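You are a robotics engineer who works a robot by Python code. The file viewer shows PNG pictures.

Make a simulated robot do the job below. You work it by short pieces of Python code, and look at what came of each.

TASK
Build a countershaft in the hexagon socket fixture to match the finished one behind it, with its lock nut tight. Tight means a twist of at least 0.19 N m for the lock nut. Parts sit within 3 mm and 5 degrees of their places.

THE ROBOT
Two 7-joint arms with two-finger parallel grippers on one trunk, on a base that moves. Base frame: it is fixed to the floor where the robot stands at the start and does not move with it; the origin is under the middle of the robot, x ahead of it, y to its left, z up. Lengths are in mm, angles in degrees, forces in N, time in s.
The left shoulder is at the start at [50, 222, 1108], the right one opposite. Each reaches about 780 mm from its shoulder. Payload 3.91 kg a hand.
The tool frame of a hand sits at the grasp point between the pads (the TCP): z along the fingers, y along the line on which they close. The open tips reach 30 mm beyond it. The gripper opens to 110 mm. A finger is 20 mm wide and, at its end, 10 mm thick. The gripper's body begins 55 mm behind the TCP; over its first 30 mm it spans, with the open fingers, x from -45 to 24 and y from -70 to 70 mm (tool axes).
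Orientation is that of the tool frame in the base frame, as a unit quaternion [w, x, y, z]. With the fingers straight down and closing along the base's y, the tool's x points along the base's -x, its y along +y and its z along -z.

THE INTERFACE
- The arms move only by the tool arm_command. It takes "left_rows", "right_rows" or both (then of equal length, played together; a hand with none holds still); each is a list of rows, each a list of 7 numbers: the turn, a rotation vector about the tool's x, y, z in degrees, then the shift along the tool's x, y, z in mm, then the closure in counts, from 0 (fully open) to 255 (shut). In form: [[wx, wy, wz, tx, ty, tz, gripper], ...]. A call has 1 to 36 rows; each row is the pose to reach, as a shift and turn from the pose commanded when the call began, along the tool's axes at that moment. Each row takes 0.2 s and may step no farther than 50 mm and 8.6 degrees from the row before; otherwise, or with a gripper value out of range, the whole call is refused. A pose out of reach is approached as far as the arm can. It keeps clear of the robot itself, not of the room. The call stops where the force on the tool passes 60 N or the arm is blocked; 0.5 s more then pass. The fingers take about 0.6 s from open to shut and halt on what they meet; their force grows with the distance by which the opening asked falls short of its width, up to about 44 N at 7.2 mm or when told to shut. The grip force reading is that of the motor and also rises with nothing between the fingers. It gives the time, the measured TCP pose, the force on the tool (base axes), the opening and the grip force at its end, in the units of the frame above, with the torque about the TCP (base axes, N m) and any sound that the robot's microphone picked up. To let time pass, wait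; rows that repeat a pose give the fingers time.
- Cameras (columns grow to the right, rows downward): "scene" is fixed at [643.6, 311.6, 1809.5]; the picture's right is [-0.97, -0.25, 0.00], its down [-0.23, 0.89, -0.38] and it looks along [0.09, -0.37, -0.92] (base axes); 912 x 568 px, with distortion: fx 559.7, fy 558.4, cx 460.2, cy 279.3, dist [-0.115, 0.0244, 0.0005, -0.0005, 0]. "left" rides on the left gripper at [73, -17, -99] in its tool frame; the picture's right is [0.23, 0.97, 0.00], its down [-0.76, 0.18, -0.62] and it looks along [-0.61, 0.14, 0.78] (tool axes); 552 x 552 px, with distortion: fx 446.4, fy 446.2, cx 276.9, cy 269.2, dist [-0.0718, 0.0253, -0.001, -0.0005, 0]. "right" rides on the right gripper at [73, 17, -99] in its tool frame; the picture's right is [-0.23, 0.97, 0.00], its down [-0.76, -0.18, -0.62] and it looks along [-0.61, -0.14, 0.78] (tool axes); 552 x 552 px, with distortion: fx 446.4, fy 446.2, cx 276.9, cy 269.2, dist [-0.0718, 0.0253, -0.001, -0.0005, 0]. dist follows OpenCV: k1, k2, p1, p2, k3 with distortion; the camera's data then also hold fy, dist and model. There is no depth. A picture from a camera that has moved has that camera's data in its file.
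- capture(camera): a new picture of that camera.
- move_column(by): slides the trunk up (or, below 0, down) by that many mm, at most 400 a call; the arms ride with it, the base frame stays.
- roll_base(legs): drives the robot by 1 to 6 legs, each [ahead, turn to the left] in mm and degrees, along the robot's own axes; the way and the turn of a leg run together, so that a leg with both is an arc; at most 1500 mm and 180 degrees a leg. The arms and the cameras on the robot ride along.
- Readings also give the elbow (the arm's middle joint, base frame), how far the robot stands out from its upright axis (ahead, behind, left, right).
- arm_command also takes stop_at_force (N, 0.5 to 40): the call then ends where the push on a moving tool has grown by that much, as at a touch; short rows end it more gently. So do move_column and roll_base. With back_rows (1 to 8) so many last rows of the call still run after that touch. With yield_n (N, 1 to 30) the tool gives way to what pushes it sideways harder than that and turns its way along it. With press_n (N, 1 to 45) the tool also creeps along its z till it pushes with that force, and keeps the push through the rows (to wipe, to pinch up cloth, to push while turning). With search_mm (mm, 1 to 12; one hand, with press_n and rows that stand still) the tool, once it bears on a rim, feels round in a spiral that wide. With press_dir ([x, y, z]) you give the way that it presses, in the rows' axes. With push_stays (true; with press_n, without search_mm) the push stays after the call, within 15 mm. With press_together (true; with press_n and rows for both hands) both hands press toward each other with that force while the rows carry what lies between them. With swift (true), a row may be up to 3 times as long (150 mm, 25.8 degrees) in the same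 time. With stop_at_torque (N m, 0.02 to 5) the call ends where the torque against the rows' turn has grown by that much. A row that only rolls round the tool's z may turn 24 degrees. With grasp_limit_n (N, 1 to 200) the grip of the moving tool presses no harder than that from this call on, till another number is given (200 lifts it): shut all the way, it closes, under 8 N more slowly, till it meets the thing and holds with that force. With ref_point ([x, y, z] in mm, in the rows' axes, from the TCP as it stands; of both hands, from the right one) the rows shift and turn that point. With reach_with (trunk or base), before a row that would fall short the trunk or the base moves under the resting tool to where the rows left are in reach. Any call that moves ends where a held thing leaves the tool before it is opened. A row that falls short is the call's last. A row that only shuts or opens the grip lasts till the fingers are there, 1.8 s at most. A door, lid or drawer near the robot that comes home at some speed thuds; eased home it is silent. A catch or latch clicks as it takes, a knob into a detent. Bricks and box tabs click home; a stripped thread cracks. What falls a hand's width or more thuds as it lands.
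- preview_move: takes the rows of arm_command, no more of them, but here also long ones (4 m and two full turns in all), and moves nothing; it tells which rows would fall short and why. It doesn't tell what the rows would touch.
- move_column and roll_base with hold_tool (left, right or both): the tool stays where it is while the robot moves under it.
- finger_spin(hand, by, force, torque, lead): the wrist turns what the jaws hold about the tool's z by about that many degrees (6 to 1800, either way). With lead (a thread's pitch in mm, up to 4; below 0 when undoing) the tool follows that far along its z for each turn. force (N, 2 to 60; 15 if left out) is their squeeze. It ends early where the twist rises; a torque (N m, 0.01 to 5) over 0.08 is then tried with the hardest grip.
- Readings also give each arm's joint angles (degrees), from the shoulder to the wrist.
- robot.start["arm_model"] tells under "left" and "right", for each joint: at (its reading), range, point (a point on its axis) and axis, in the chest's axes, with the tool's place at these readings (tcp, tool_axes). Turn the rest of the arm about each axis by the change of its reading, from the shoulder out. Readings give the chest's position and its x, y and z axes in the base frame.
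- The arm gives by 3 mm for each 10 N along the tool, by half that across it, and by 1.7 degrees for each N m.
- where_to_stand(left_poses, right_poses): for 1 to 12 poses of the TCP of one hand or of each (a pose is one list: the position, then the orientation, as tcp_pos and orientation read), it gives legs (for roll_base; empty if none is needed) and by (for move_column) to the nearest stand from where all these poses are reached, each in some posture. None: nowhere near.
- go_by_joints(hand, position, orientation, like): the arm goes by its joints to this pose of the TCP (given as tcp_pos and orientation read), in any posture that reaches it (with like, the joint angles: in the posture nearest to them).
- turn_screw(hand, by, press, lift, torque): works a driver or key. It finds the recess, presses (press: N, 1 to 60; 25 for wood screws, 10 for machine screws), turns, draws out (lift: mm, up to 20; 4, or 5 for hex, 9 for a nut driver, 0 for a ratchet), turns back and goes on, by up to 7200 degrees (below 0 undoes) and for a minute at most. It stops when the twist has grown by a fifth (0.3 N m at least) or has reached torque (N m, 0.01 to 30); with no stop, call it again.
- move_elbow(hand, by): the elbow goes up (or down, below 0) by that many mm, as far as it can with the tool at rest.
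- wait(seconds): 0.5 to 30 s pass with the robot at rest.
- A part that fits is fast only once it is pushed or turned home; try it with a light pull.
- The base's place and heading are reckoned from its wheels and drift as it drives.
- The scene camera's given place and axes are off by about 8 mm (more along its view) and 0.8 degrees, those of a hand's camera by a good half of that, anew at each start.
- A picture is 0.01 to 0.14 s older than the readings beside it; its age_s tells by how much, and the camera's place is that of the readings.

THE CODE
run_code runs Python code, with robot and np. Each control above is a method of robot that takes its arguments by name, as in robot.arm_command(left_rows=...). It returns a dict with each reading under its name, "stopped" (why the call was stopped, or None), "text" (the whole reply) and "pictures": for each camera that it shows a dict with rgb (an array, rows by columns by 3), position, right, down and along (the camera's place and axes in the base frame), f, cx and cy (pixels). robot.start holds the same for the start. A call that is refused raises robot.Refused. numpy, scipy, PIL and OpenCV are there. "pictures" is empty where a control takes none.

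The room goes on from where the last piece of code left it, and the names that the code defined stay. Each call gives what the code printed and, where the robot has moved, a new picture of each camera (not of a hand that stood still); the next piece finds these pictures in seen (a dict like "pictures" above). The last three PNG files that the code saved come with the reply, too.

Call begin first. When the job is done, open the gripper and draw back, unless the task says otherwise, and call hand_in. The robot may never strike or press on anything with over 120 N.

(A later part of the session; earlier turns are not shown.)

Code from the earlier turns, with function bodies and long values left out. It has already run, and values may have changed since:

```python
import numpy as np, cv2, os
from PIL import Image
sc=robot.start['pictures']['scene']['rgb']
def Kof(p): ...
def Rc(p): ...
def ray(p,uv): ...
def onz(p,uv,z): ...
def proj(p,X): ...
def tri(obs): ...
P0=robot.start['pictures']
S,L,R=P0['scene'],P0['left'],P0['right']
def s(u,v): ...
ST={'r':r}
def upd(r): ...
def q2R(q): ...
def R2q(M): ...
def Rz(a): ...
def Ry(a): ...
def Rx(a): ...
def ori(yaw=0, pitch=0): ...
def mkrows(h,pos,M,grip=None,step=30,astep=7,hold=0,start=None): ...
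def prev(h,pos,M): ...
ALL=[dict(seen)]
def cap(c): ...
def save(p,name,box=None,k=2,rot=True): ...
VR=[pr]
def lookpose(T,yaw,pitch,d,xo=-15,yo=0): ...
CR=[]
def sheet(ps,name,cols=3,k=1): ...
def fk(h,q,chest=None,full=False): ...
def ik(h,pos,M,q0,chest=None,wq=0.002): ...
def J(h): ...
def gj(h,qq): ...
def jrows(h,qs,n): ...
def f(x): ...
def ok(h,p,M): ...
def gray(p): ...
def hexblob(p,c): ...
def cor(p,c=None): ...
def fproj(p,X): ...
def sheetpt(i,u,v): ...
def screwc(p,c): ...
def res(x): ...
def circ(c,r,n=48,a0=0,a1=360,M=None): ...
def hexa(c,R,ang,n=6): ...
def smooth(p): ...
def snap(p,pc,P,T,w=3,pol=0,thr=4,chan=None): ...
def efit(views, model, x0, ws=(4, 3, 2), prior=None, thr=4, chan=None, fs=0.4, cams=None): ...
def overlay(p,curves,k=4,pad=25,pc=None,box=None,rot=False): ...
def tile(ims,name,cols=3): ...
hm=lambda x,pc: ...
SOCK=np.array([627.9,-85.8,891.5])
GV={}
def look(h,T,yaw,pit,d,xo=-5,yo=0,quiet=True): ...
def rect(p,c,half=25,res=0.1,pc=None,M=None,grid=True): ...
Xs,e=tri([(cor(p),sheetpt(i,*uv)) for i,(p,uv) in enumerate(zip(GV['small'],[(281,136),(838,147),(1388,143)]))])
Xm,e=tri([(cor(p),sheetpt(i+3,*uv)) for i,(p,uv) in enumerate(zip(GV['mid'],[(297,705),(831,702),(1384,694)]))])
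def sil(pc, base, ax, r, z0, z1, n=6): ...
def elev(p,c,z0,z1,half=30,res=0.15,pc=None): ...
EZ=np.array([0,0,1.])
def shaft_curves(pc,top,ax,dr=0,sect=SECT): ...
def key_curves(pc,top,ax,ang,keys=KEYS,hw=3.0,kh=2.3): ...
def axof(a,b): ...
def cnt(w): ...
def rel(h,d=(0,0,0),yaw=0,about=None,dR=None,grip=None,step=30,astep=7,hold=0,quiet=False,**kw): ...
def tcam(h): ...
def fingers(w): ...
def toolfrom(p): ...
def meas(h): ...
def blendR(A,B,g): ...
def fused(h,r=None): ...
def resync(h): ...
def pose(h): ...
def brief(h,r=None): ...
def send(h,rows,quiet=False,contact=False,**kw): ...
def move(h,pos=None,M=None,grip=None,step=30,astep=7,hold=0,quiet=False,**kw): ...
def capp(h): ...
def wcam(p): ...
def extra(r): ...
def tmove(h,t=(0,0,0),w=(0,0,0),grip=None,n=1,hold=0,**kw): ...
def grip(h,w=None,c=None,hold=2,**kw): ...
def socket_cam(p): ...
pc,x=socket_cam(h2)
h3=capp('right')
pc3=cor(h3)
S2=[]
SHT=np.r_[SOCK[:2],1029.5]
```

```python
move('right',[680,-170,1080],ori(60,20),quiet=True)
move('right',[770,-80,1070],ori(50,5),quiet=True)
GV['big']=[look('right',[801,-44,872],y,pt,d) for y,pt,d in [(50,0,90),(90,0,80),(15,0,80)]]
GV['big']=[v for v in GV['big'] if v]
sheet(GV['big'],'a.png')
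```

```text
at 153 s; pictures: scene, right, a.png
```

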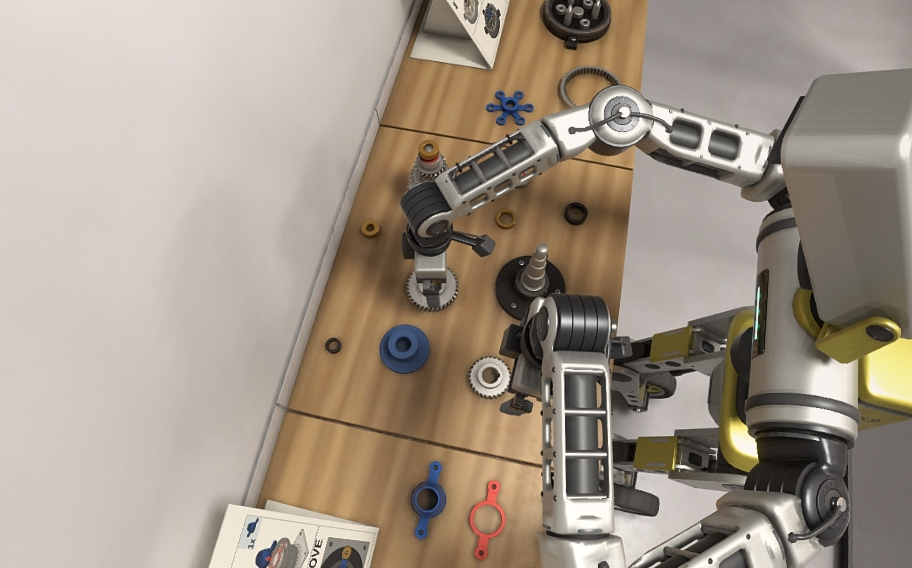

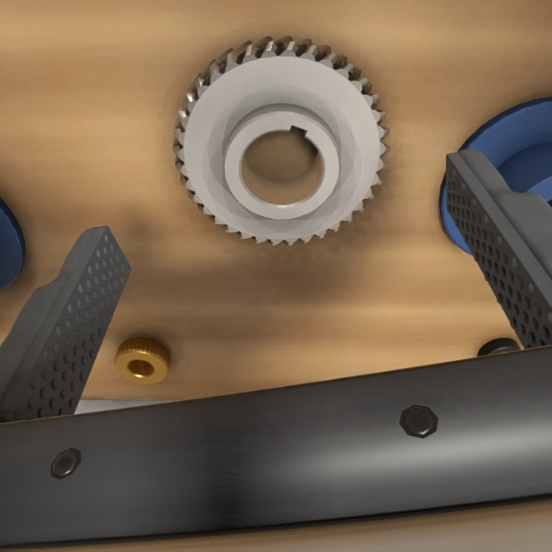

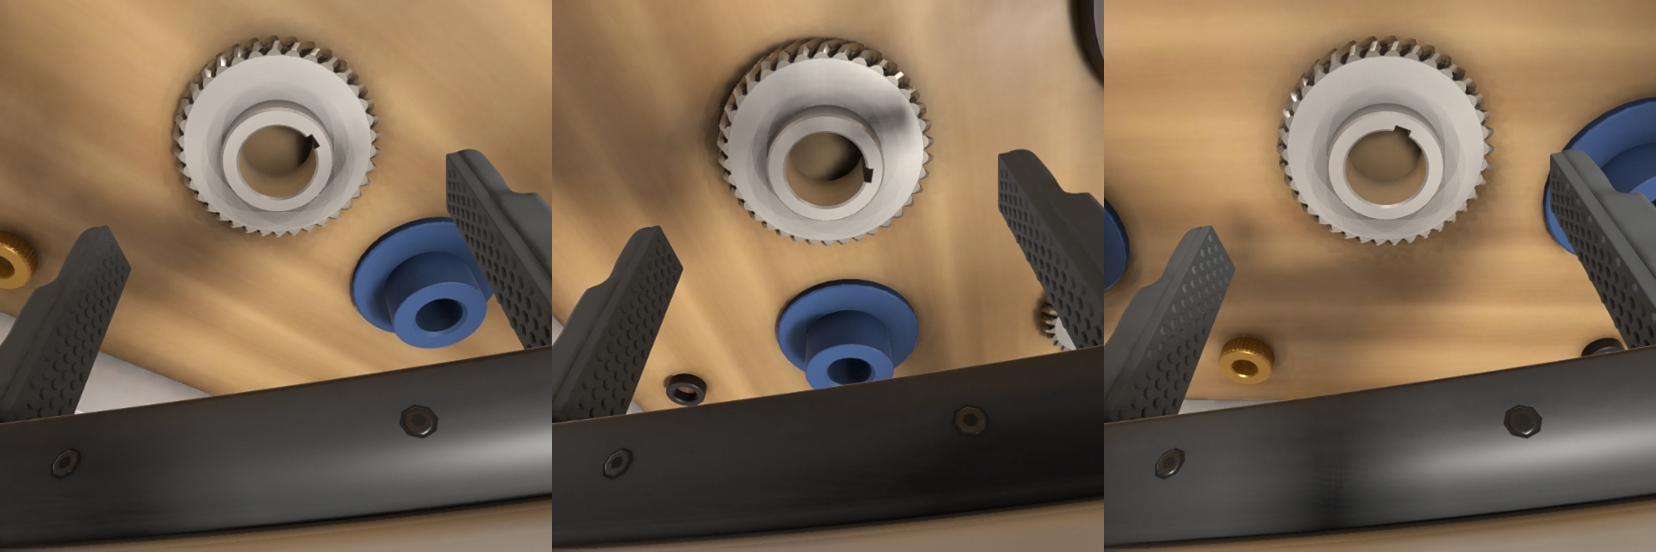

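```python
Xb,e=tri([(cor(p),sheetpt(i,*uv)) for i,(p,uv) in enumerate(zip(GV['big'],[(278,160),(827,167),(1386,165)]))]); print(Xb,e)
def keyway(c,ang,r0,r1,hw,n=5):
    e=np.array([np.cos(np.radians(ang)),np.sin(np.radians(ang)),0]); w=np.array([-e[1],e[0],0]); P=[];T=[]
    for t in np.linspace(r0,r1-0.6,n):
        P+=[c+t*e+hw*w,c+t*e-hw*w];T+=[e,-e]
    for t in np.linspace(-hw+.8,hw-.8,n): P.append(c+r1*e+t*w);T.append(w)
    return np.array(P),np.array(T)
def cat(*o): return np.vstack([a for a,b in o]),np.vstack([b for a,b in o])
GEAR={}
for n,X,rb,ang in (('big',Xb,17.8,177),('mid',Xm,14.8,193),('small',Xs,11.8,279)):
    x=efit(GV[n],lambda x,pc: circ(x[:3],x[3],60,ang+20,ang+340),[*X,rb],ws=(5,4,3)); print(n,x,efit.med)
    ims=[]
    for p in GV[n]:
        y=efit([p],lambda y,pc: circ([y[0],y[1],x[2]],y[2],60,ang+20,ang+340),[x[0],x[1],x[3]],ws=(4,3,2)); c=np.r_[y[:2],x[2]]
        k=efit([p],lambda k,pc: keyway(c,k[0],rb+0.3,k[1],k[2]),[ang,rb+2.4,3.3],ws=(3,2),thr=15); print('   ',y,k)
        ims.append(rect(p,c,half=48,res=0.18))
    GEAR[n]=x
    if n=='big': tile(ims,'a.png')
```

```text
[803.83 -40.62 868.18] [array([-0.6,  0.5]), array([ 1.7, -2.2]), array([1.6, 1.6])]
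big [803.16 -41.48 872.    17.73] 0.5590528693559214
    [803.3  -41.49  17.66] [162.49  19.97  -2.23]
    [805.99 -40.27  17.69] [133.83  19.5  -12.1 ]
    [803.03 -41.3   17.92] [176.97  19.61   3.3 ]
mid [660.14  97.37 866.64  15.73] 0.4180810240341673
    [660.56  98.    15.34] [195.33  17.09   3.36]
    [661.53  97.16  15.83] [193.81  17.75   3.46]
    [660.07  97.32  15.75] [193.91  17.67   3.43]
small [549.59  78.15 866.53  12.63] 0.4325041740536921
    [550.34  79.01  11.82] [280.07  13.96   3.51]
    [549.39  78.1   12.6 ] [278.73  14.56   3.44]
    [549.73  78.2   12.71] [278.45  14.59   3.43]
at 153 s; pictures: a.png
```

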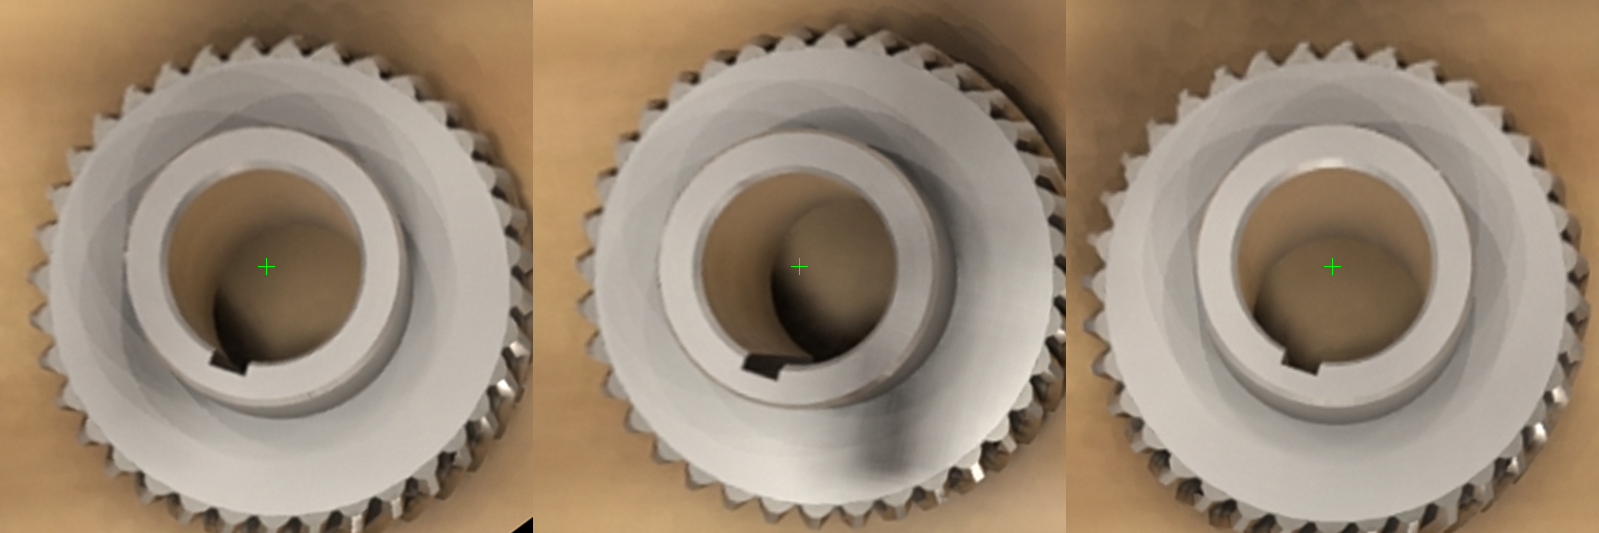

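```python
move('right',[745,-125,950],ori(55,0),grip=250,quiet=True)
move('right',[745,-125,898],ori(55,0),hold=2)
r=rel('right',(0,0,-26),step=1.0,stop_at_force=2.5)
t0=capp('right')
print(toolfrom(t0)[0])
rel('right',(0,0,40),step=15,hold=1)
```

```text
right t 155.6 est [ 745.2  -125.26  898.22] read [746.0, -126.3, 899.1] ypr [55.04 -0.02  0.04] F [-0.7, -0.5, 0.4] T [-0.01, 0.04, -0.01] w 1.7 gf 0.2 stop None
   > left_mean force: [-0.2, -0.05, 0.75]
   > right_mean force: [0.03, 0.04, -0.32]
right t 160.2 est [ 744.6 -124.6  879.4] read [744.6, -124.6, 879.4] ypr [55.18 -0.11  0.2 ] F [-0.6, 0.2, -0.3] T [-0.02, 0.05, 0.0] w 1.7 gf 0.1 stop stopped in row 21 (right hand): the force on the tool changed by as much as was asked; the commanded pose now lies on the row's line, as far along as the tool got
   > stopped in row 21 (right hand): the force on the tool changed by as much as was asked; the commanded pose now lies on the row's line, as far along as the tool got
[ 744.82 -125.95  878.92]
right t 161.3 est [ 743.95 -124.3   920.2 ] read [743.3, -124.0, 921.0] ypr [55.18 -0.11  0.2 ] F [-0.1, -0.4, -0.1] T [-0.01, -0.01, -0.02] w 1.7 gf 0.0 stop None
at 161 s; pictures: scene, right
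```

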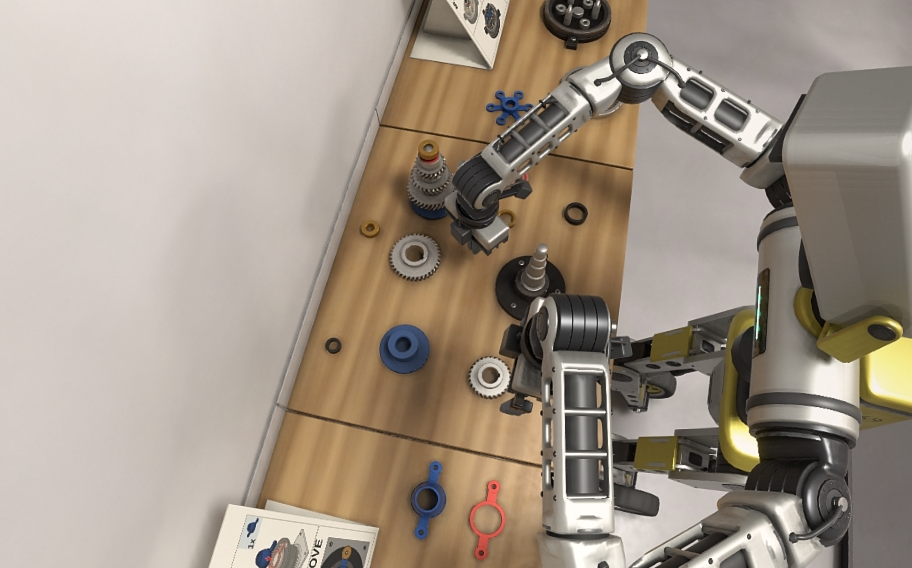

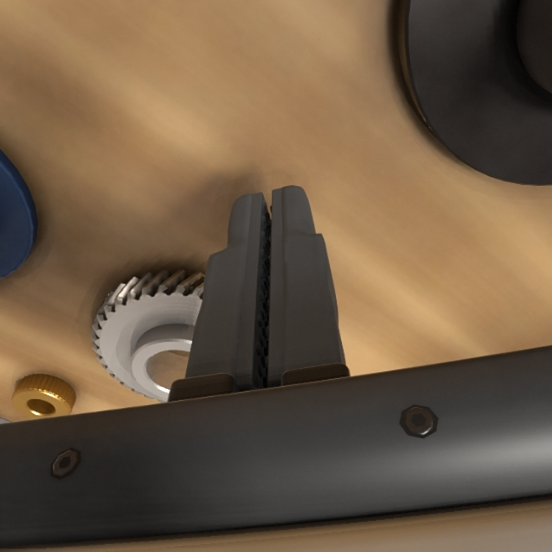

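```python
TZ=849.3
s1=seen['scene']
a=Image.fromarray(sc).crop((300,120,640,440)).resize((850,800),Image.LANCZOS); b=Image.fromarray(s1['rgb']).crop((300,120,640,440)).resize((850,800),Image.LANCZOS)
tile([np.array(a),np.array(b)],'a.png')
save(t0,'b.png',k=1.5,rot=False)
print(onz(S,(432,283),872),onz(S,(415,253),872))
```

```text
[787.51 -46.7  872.  ] [834.04 -96.93 872.  ]
at 161 s; pictures: a.png, b.png
```

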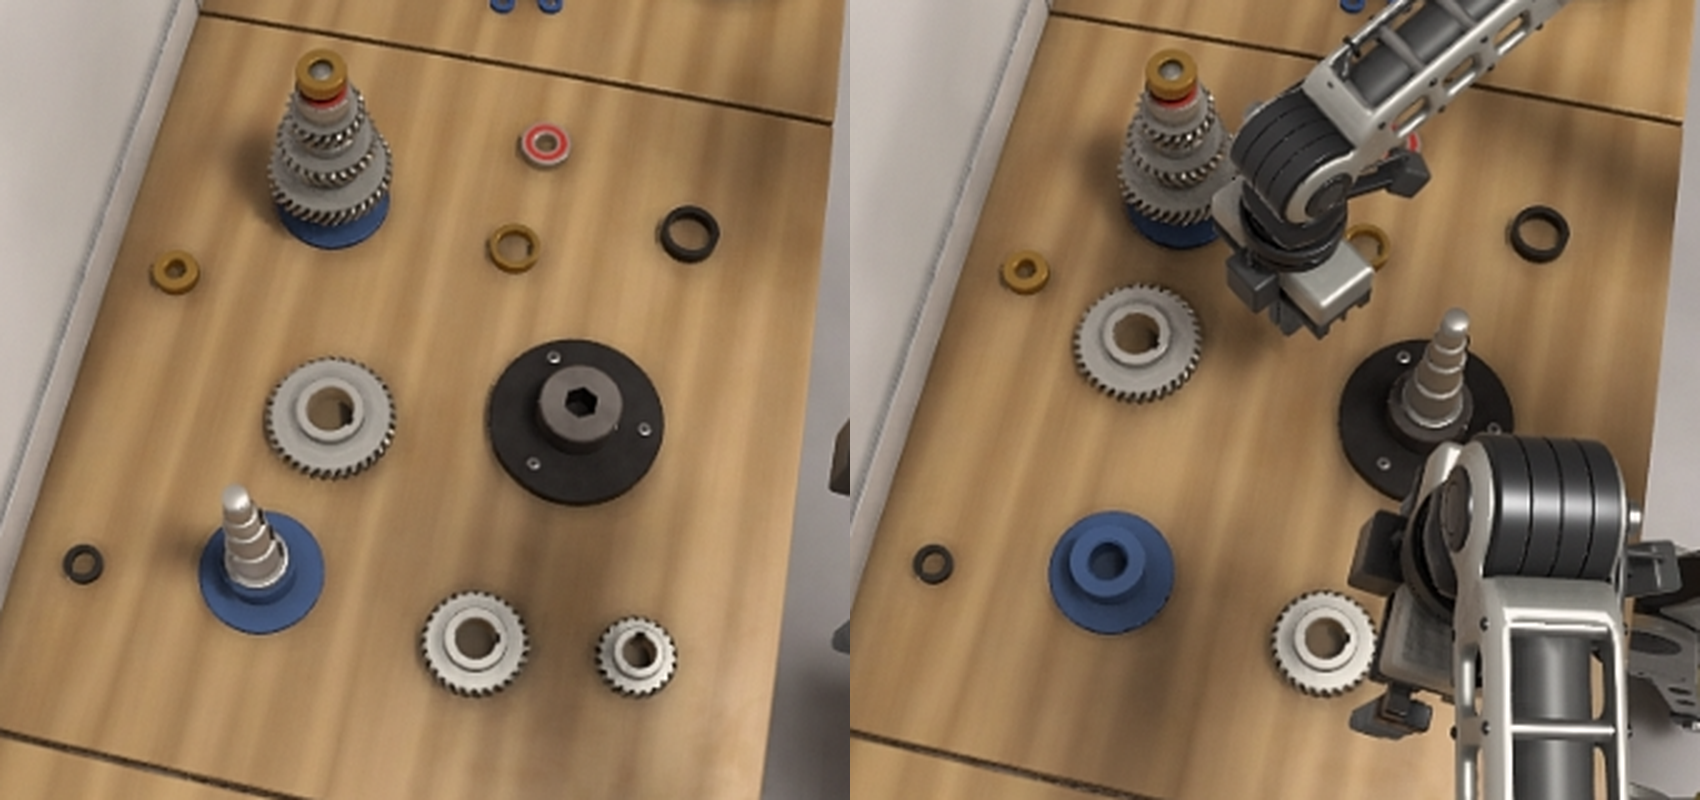

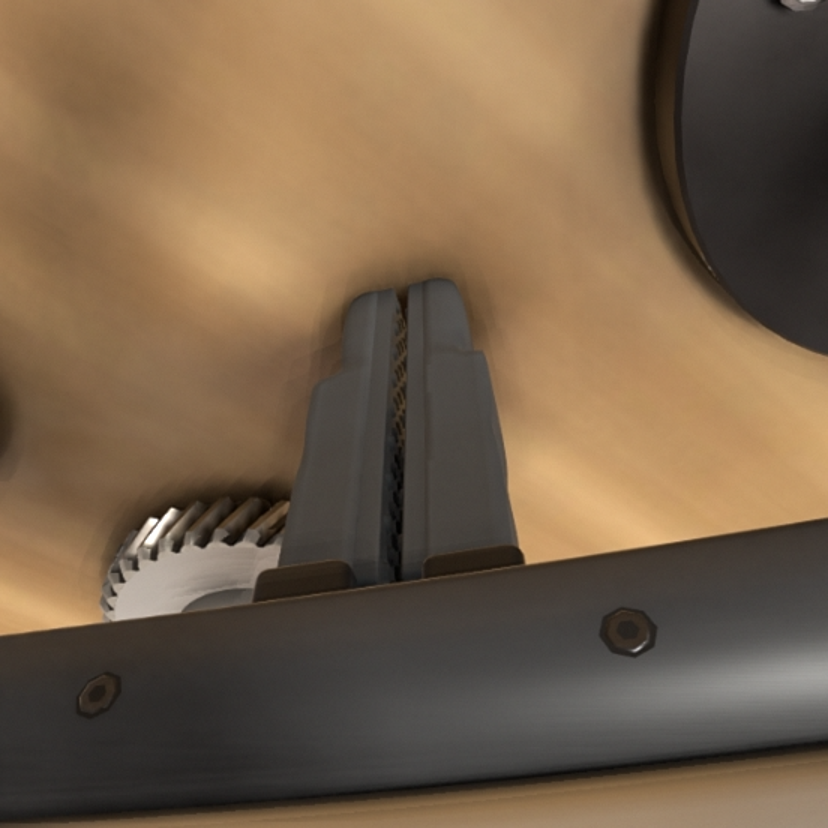

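```python
move('right',[765,-105,965],ori(30,0),grip=0,quiet=True)
GV['big2']=[look('right',[850,-91,871],y,pt,d,xo=xo) for y,pt,d,xo in [(25,0,90,-50),(-5,0,80,-40)]]
GV['big2']=[v for v in GV['big2'] if v]
ims=[]
for p in GV['big2']:
    ims.append(rect(p,[850,-91,871],half=48,res=0.15))
tile(ims,'a.png')
```

```text
at 165 s; pictures: scene, right, a.png
```

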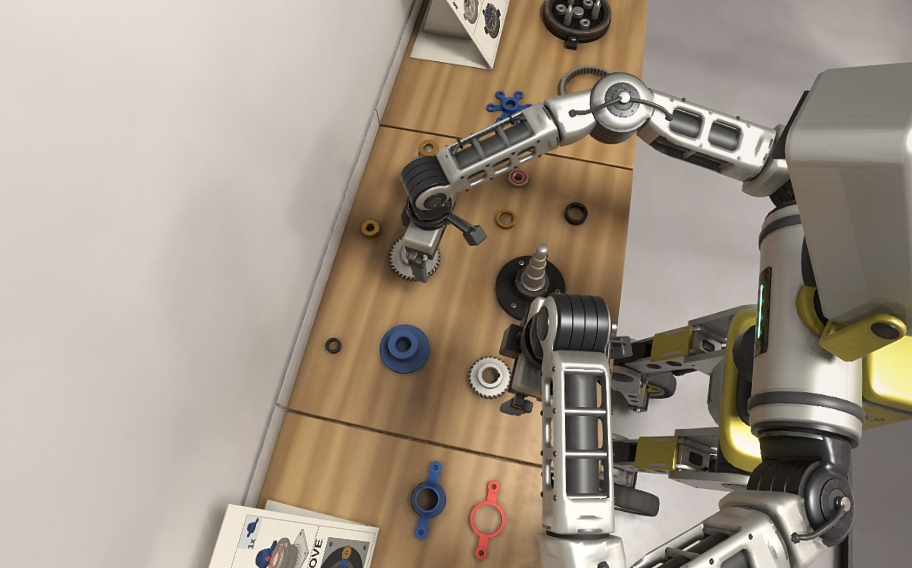

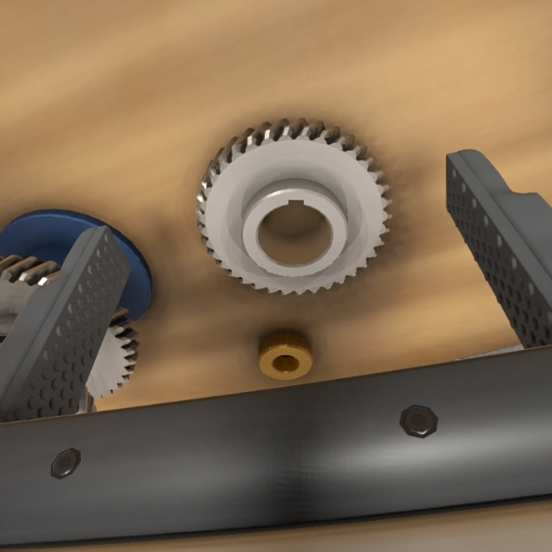

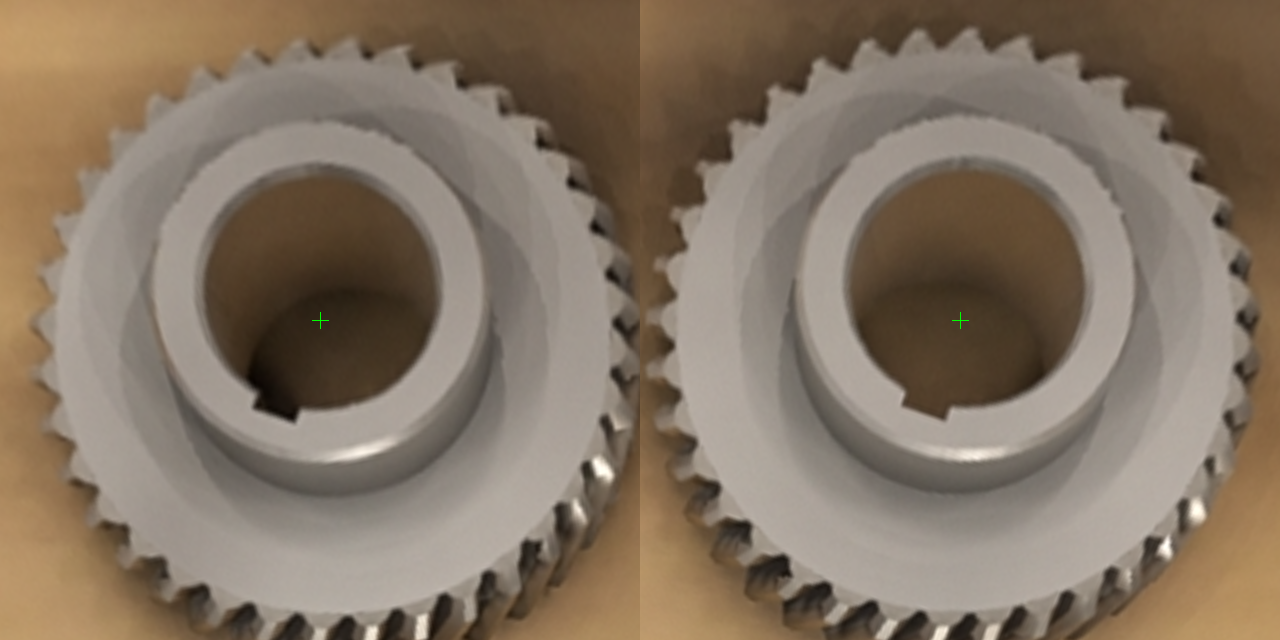

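```python
move('right',[760,-120,1070],ori(20,0),quiet=True)
move('right',[660,-270,1080],ori(70,30))
Xsm,e=tri([(cor(VR[0]),(296,281)),(cor(dict(P0['right'],hand='right')),(296,281))][:1]+[(cor(dict(ALL[0]['right'],hand='right')),(367,259))]) if False else (None,None)
# sample axis from the stand's base disc in several right views
vs=[VR[1],CR[8]]
x=efit(VR,lambda x,pc: cat(sil(pc,[x[0],x[1],0],EZ,x[2],858,876,5)),[850,-220,26],ws=(8,5,3)); print(x,efit.med)
for p in VR: 
    print(p['position'])
tile([elev(p,[851,-220],845,1035,half=48) for p in VR],'a.png')
```

```text
right t 168.8 est [ 659.88 -270.04 1079.92] read [659.4, -270.2, 1079.6] ypr [ 70.05 -30.01  -0.12] F [0.7, -0.1, -0.6] T [-0.02, 0.01, 0.02] w 110.2 gf 0.2 stop None
code34:8: RuntimeWarning: invalid value encountered in sqrt
  c=r/d; s_=np.sqrt(1-c*c); zs=np.linspace(z0,z1,n)[:,None]
[ 825.1  -218.84   25.06] 6.412508815360415e-07
[ 588.2 -197.6 1029.7]
[ 617.6 -198.   946.1]
at 169 s; pictures: scene, right, a.png
```

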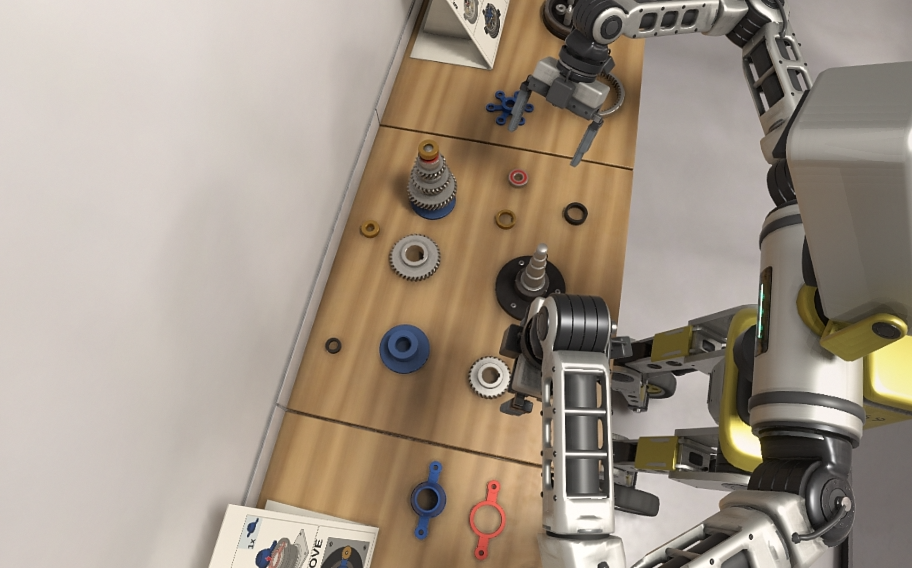

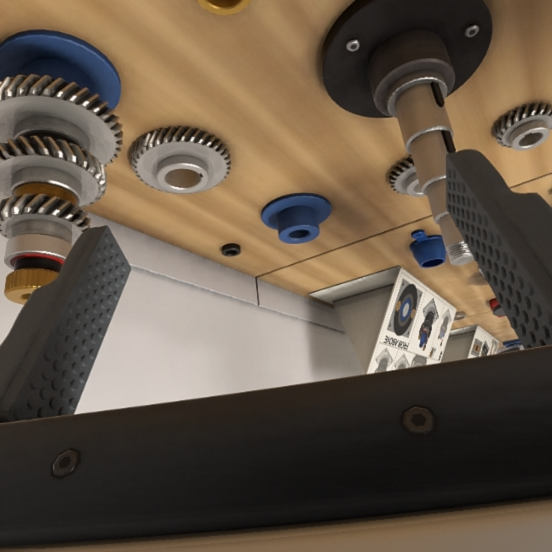

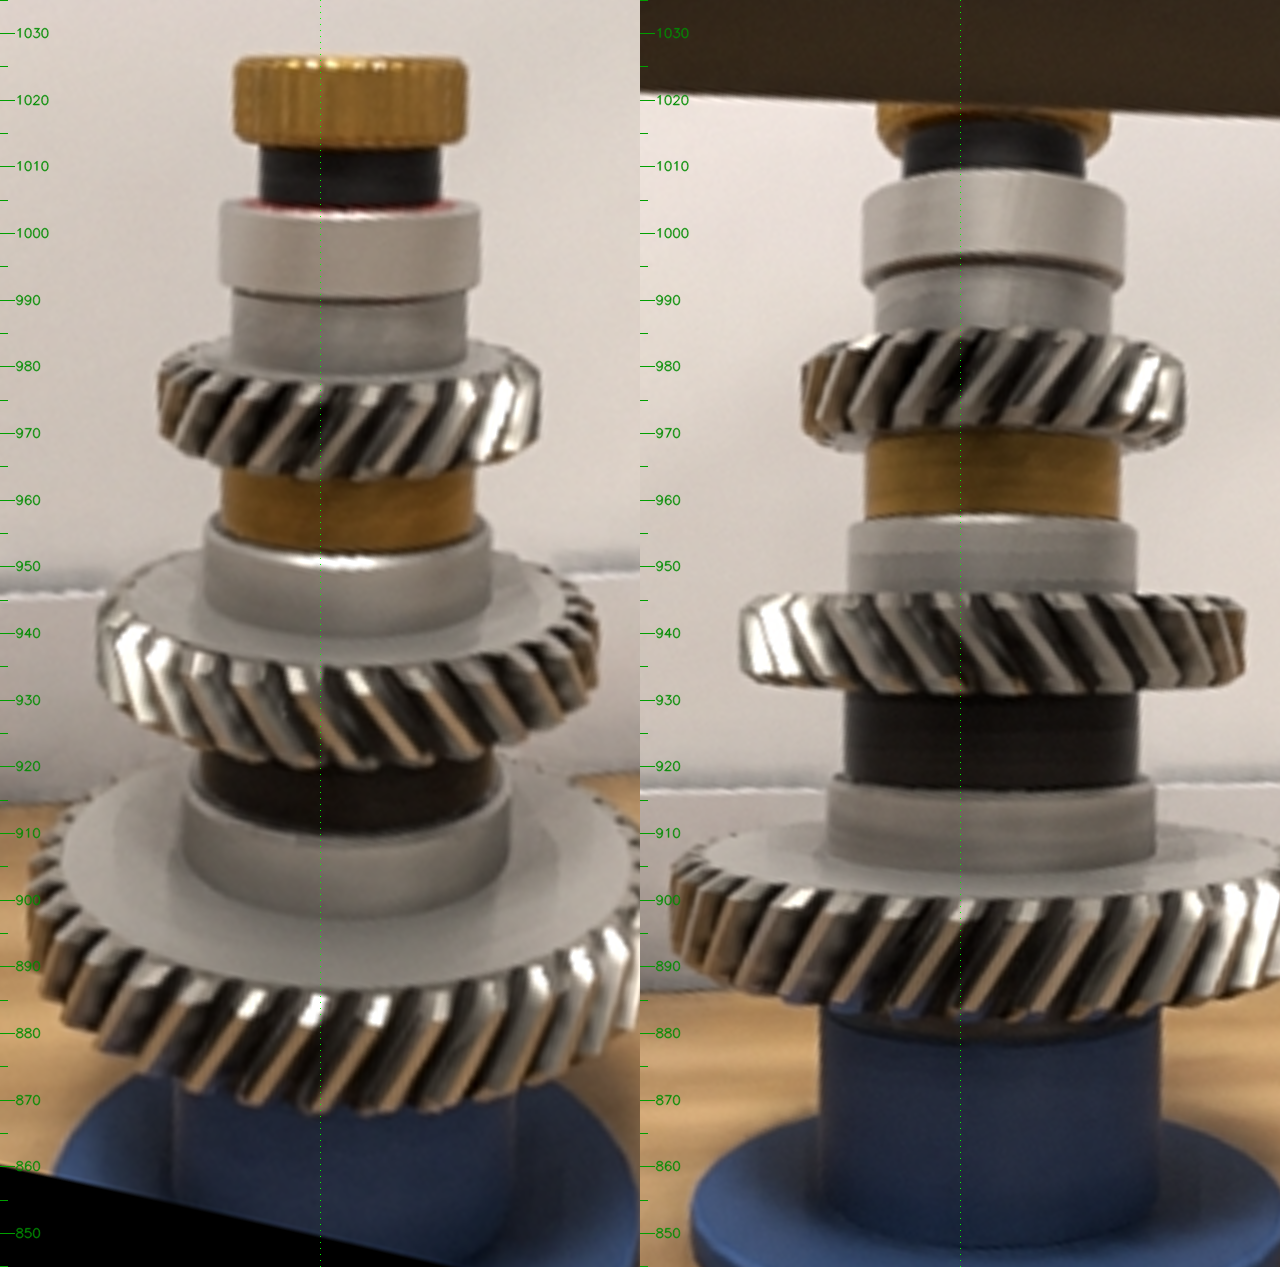

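```python
for p in GV['big2']:
    y=efit([p],lambda y,pc: circ([y[0],y[1],875.0],y[2],60,185,495),[852,-91,17.6],ws=(6,4,3,2)); print(y)
def tiltpose(G,yaw,pit=45,clear=2.0,back=0):
    # G: centre of the part's underside; lower fingertip corner on its axis
    M=ori(yaw,pit); return np.array(G,float)+[0,0,clear]-M@np.array([10,0,30])-back*np.array([np.cos(np.radians(yaw)),np.sin(np.radians(yaw)),0]),M
print(J('left'),ST['r']['chest position'])
for yaw in (-40,-50,-58):
    for G,y in (([852,-91,TZ],yaw),([852,-91,1050],yaw),([628,-86,1050],yaw+52),([628,-86,899],yaw+52)):
        p,M=tiltpose(G,y); q,e=ik('left',p,M,J('left')); print(y,p,q,round(e,1),fk('left',q,full=True)[2][3])
```

```text
[852.24 -91.65  18.1 ]
[853.01 -91.59  18.25]
[ 110.7   40.   -89.3  115.6  -79.1   93.1 -104. ] [228.3, -0.8, 1166.9]
-40 [841.17 -81.91 879.58] [  82.87    2.56 -111.81   58.47 -111.23   26.11 -143.91] 0.0 [ 573.68  215.38 1122.54]
-40 [ 841.17  -81.91 1080.28] [ 101.24    7.51  -98.89   67.07  -95.19   45.66 -153.61] 0.0 [ 571.34  239.99 1221.88]
12 [ 614.17  -88.94 1080.28] [ 122.18  -10.09 -102.98  102.49 -100.58   90.04  -56.7 ] 0.0 [ 526.12  149.45 1317.31]
12 [614.17 -88.94 929.28] [  92.78  -12.69 -111.59   99.69 -127.04   95.68  -50.26] 0.0 [ 564.87  137.18 1173.45]
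-50 [842.91 -80.17 879.58] [  82.69    3.59 -111.84   55.75  -89.98   22.47 -172.  ] 3.6 [ 573.6   220.77 1121.61]
-50 [ 842.91  -80.17 1080.28] [  96.41    8.98  -91.33   64.17  -89.98   47.6  -172.  ] 2.3 [ 574.1   247.38 1199.61]
2 [ 613.87  -86.49 1080.28] [ 121.14   -5.27 -102.22  108.53 -105.94   85.69  -62.45] 0.0 [ 532.97  173.98 1315.58]
2 [613.87 -86.49 929.28] [  94.03   -8.72 -112.77  105.7  -131.87   90.24  -55.28] 0.0 [ 569.83  157.31 1179.64]
-58 [844.51 -79.01 879.58] [  85.25    4.5  -116.79   59.65  -89.97   17.99 -172.  ] 24.4 [ 575.11  226.17 1133.23]
-58 [ 844.51  -79.01 1080.28] [  97.46   11.05  -93.89   68.59  -89.98   44.01 -172.  ] 25.9 [ 572.44  258.12 1203.96]
-6 [ 613.94  -84.52 1080.28] [ 119.45   -1.05 -101.37  112.7  -110.32   82.35  -68.04] 0.0 [ 539.44  195.68 1309.58]
-6 [613.94 -84.52 929.28] [  95.14   -5.39 -113.97  109.83 -135.67   85.06  -59.54] 0.0 [ 572.79  174.51 1185.19]
at 169 s; pictures: none, as the robot has not moved
```

```python
GB=np.array([852.4,-91.6,TZ])
p,M=tiltpose(GB,-40)
if ok('left',[790,-20,1060],M): move('left',[790,-20,1060],M,quiet=True)
if ok('left',p+[0,0,55],M): move('left',p+[0,0,55],M,hold=3)
print(J('left'))
b0=capp('left')
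def gearfit(p,c,rb,rh,pc=None,ang=None):
    pc=cor(p) if pc is None else pc
    y=efit([p],lambda y,pc: cat(circ([y[0],y[1],c[2]],rb,60),circ([y[0],y[1],c[2]],rh,60)),c[:2],ws=(7,5,3,2),cams=[pc]); return np.r_[y,c[2]]
c=gearfit(b0,GB+[0,0,26],18.2,24.7); print(c,efit.med)
c2=gearfit(b0,GB+[0,0,26],18.2,24.7,pc=wcam(b0)); print(c2,efit.med)
tile([overlay(b0,[circ(c,18.2)[0],circ(c,24.7)[0],circ(c-[0,0,10],48)[0],circ(c-[0,0,26],48)[0]],k=4)],'a.png')
```

```text
left t 172.6 est [841.41 -82.59 934.27] read [840.8, -82.9, 933.0] ypr [-39.99 -45.    -0.04] F [0.0, 0.2, 0.6] T [0.01, 0.01, 0.03] w 109.9 gf 0.0 stop None
   > left_mean force: [0.42, -0.34, -0.4]
   > right_mean force: [-0.01, -0.18, 0.34]
[  80.8    6.8  -95.4   64.3 -116.3   38.6 -150.1]
[850.32 -91.56 875.3 ] 0.43076828675224255
[853.1  -90.86 875.3 ] 0.4142235943780219
at 173 s; pictures: scene, left, a.png
```

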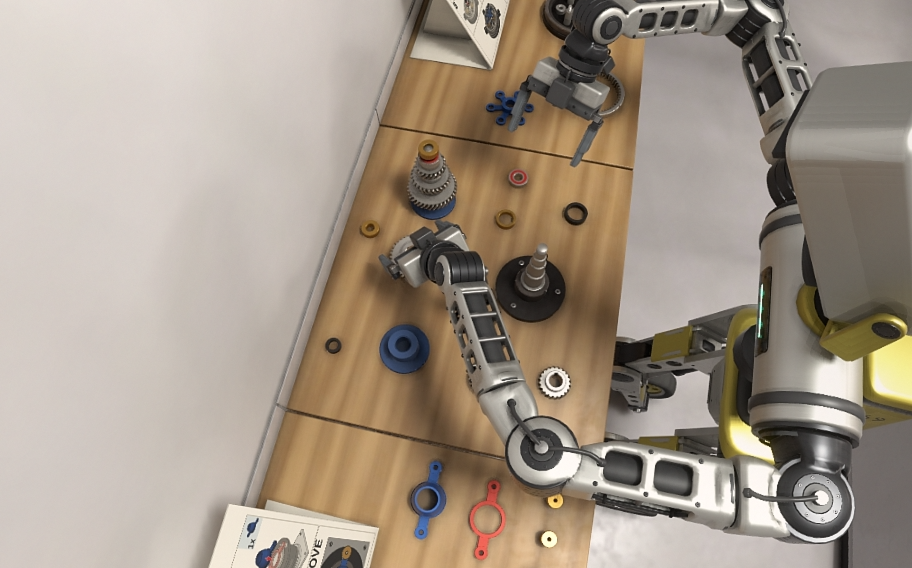

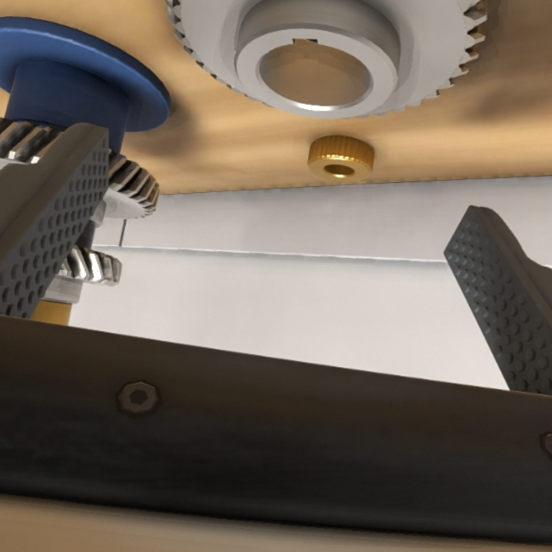

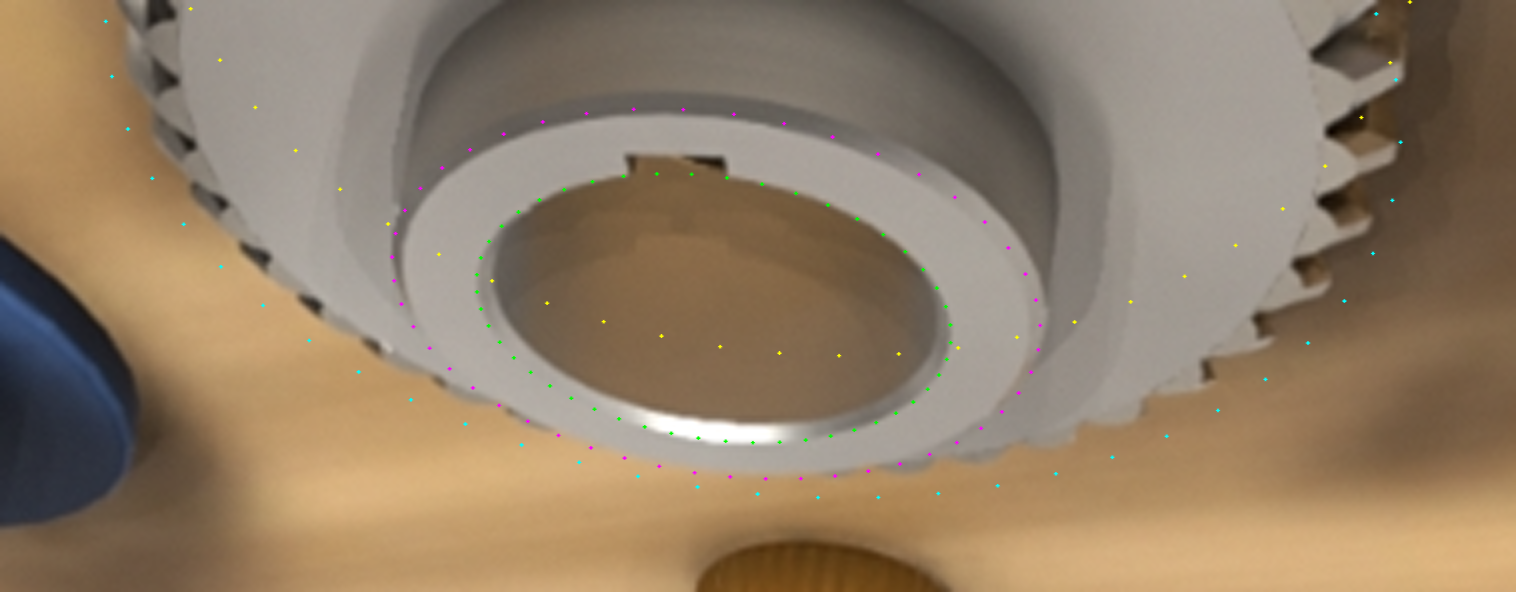

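```python
move('left',p+[0,0,8],M,step=12,hold=1,stop_at_force=4)
r=rel('left',(0,0,-14),step=1.0,stop_at_force=2.5)
rel('left',(0,0,1.5),hold=3)
b1=capp('left')
def partfit(p,c0,curves,pc=None,ws=(7,5,3,2),zw=0.3):
    pc=wcam(p) if pc is None else pc
    y=efit([p],lambda y,pc: curves(y,pc),c0,ws=ws,cams=[pc],prior=lambda y: zw*(y[2:3]-c0[2])); return y
def bigc(y,pc): return cat(circ(y,18.2,60),circ(y,24.2,60),sil(pc,y,EZ,25,-8,-2,4))
c=partfit(b1,GB+[0,0,26],bigc); print(c,efit.med, b1['Rt'].T@(c-b1['tcp']))
print('corner',b1['tcp']+b1['Rt']@[10,0,30])
tile([overlay(b1,[bigc(c,wcam(b1))[0],circ(c-[0,0,10],46.5)[0],circ(c-[0,0,26],46.5)[0]],k=3,pc=wcam(b1))],'a.png')
```

```text
left t 174.9 est [841.43 -82.45 887.67] read [840.9, -82.2, 888.0] ypr [-39.97 -45.03  -0.08] F [-0.7, -0.4, 1.0] T [-0.02, -0.02, 0.03] w 109.9 gf 0.1 stop None
left t 177.7 est [841.1 -82.  879.4] read [841.1, -82.0, 879.4] ypr [-39.89 -45.16   0.  ] F [-0.3, 0.0, 1.1] T [0.07, -0.02, -0.01] w 109.9 gf 0.1 stop stopped in row 12 (left hand): the force on the tool changed by as much as was asked; the commanded pose now lies on the row's line, as far along as the tool got
   > stopped in row 12 (left hand): the force on the tool changed by as much as was asked; the commanded pose now lies on the row's line, as far along as the tool got
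left t 178.6 est [841.1  -82.1  879.75] read [841.1, -82.2, 878.6] ypr [-39.86 -45.16  -0.21] F [-0.4, 0.5, -0.2] T [-0.02, 0.0, 0.0] w 109.9 gf 0.0 stop None
   > left_mean force: [-0.09, 0.24, -0.14]
   > right_mean force: [-0.28, 0.14, -0.09]
[850.27 -90.05 876.23] 0.2644517509882402 [-6.06 -0.18 11.09]
corner [851.95 -91.3  851.51]
at 179 s; pictures: scene, left, a.png
```

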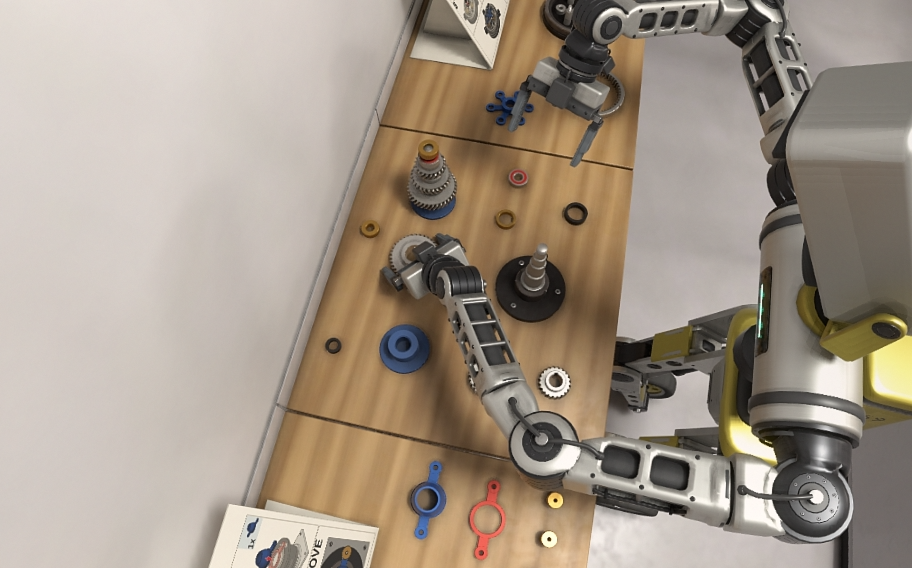

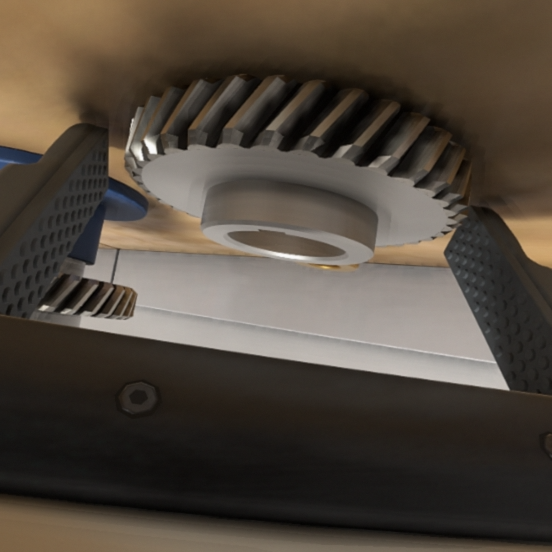

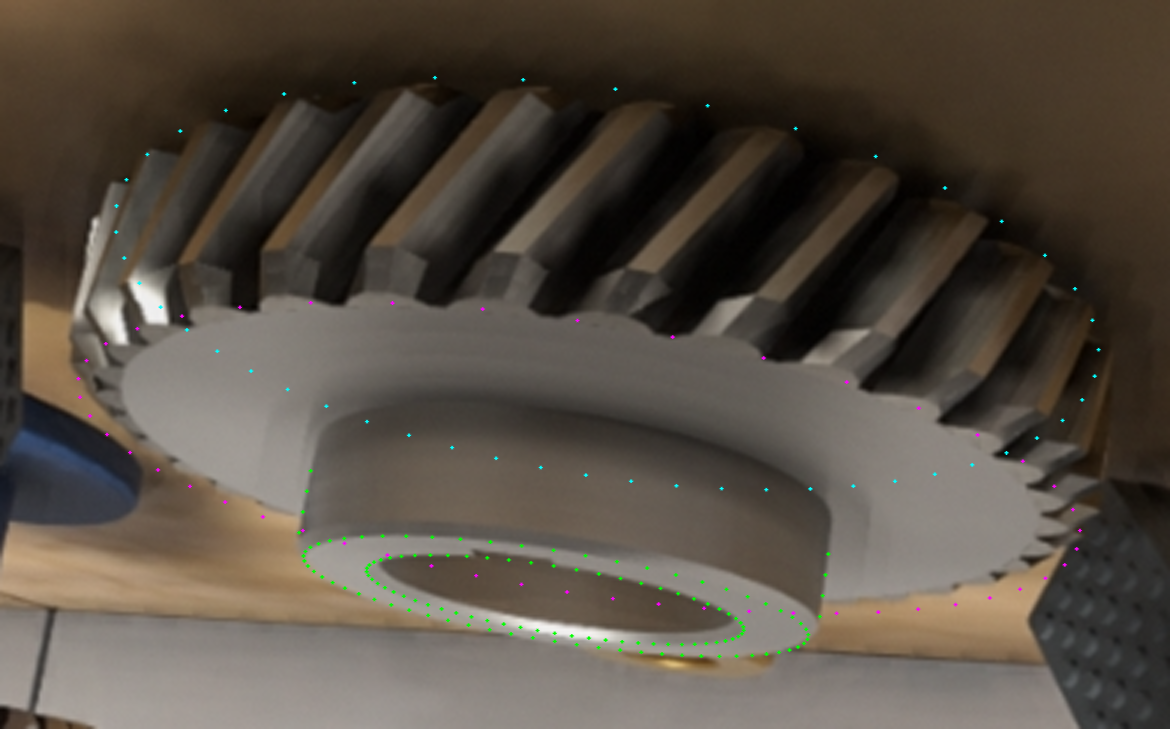

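```python
fw=np.array([np.cos(np.radians(-40)),np.sin(np.radians(-40)),0]); lf=np.array([-fw[1],fw[0],0])
rel('left',-1.0*fw-0.6*lf,grip=cnt(102),hold=2,quiet=True)
grip('left',c=255,hold=3,contact=True)
b2=capp('left')
rel('left',(0,0,25),step=5,hold=3)
b3=capp('left')
for b in (b2,b3):
    c=partfit(b,b['tcp']+b['Rt']@[-6.5,0.4,12],bigc); print(c,efit.med, b['Rt'].T@(c-b['tcp']))
```

```text
left t 180.5 est [839.83 -82.21 879.73] read [839.8, -82.6, 879.6] ypr [-39.87 -45.12  -0.25] F [0.0, 0.3, 0.0] T [0.0, -0.02, 0.03] w 95.6 gf 44.6 stop None
   > left_mean force: [0.08, 0.1, 0.24]
   > right_mean force: [0.05, -0.01, 0.1]
left t 182.4 est [839.8  -82.06 904.83] read [839.7, -81.6, 905.1] ypr [-39.86 -45.02  -0.26] F [-0.5, -0.5, -6.2] T [0.09, 0.1, 0.02] w 95.6 gf 43.7 stop None
   > left_mean force: [-0.06, 0.12, -7.43]
   > right_mean force: [-0.2, -0.27, 0.06]
[849.92 -90.27 876.17] 0.2689827648847082 [-6.58  0.33 11.66]
[849.92 -90.11 901.25] 0.19184673963510682 [-6.61  0.36 11.67]
at 182 s; pictures: scene, left
```

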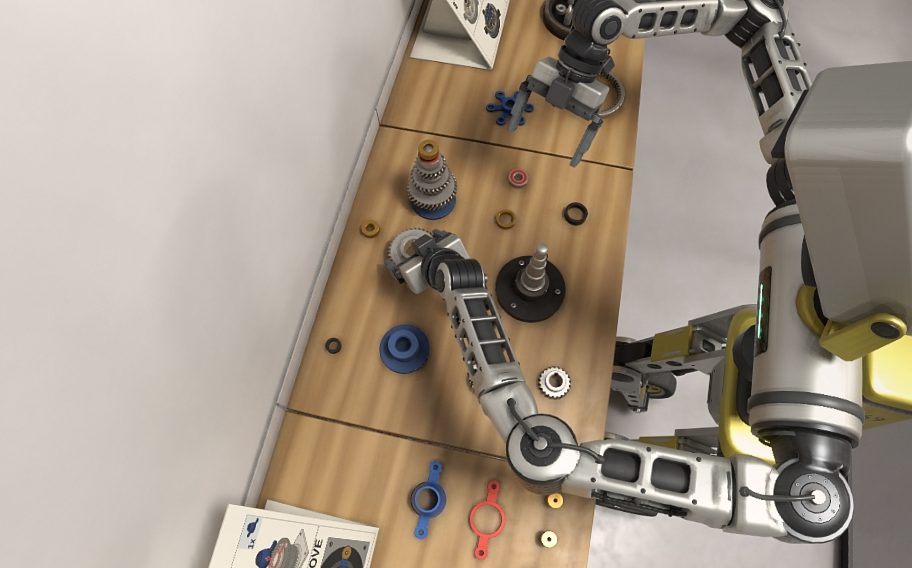

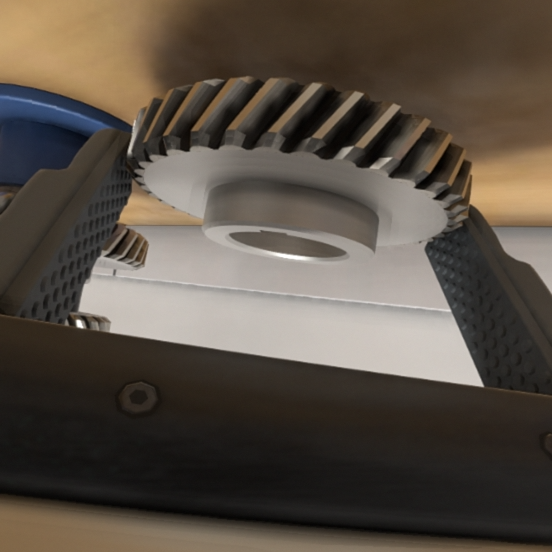

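```python
HB=np.array([-6.6,0.35,11.7])
def holdpose(X,off,yaw,pit): 
    M=ori(yaw,pit); return np.array(X,float)-M@off,M
p,M=holdpose([800,-50,1085],HB,-35,45)
move('left',pose('left')[0]+[-10,10,60],None,step=15,quiet=True)
if ok('left',p,M): move('left',p,M,step=20,quiet=True)
p,M=holdpose([SOCK[0],SOCK[1],1085],HB,12.1,45)
if ok('left',p,M):
    move('left',p,M,step=15,astep=4,quiet=True); rel('left',(0,0,-17),step=6,hold=3)
print(J('left'))
b4=capp('left')
p,M=lookpose([SOCK[0],SOCK[1],1030],110,35,125,xo=-25); print(p)
if ok('right',p,M): move('right',p,M,hold=2)
r4=capp('right')
```

```text
left t 189.9 est [ 615.31  -89.36 1071.54] read [616.0, -90.3, 1071.3] ypr [ 12.01 -45.06   0.06] F [0.2, -0.2, -7.4] T [-0.03, 0.14, 0.02] w 95.6 gf 43.9 stop None
   > left_mean force: [-0.02, -0.13, -7.47]
   > right_mean force: [0.0, 0.08, 0.1]
[ 113.2   -9.2  -98.5  102.7 -108.2   97.9  -57.9]
[ 659.43 -172.42 1118.05]
right t 191.7 est [ 659.52 -172.35 1118.02] read [659.9, -172.1, 1117.9] ypr [110.06 -34.98  -0.05] F [-0.9, 0.3, -0.3] T [0.03, 0.02, 0.0] w 110.2 gf 0.1 stop None
   > left_mean force: [0.13, 0.14, -7.49]
   > right_mean force: [0.16, 0.43, 0.56]
at 192 s; pictures: scene, right, left
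```

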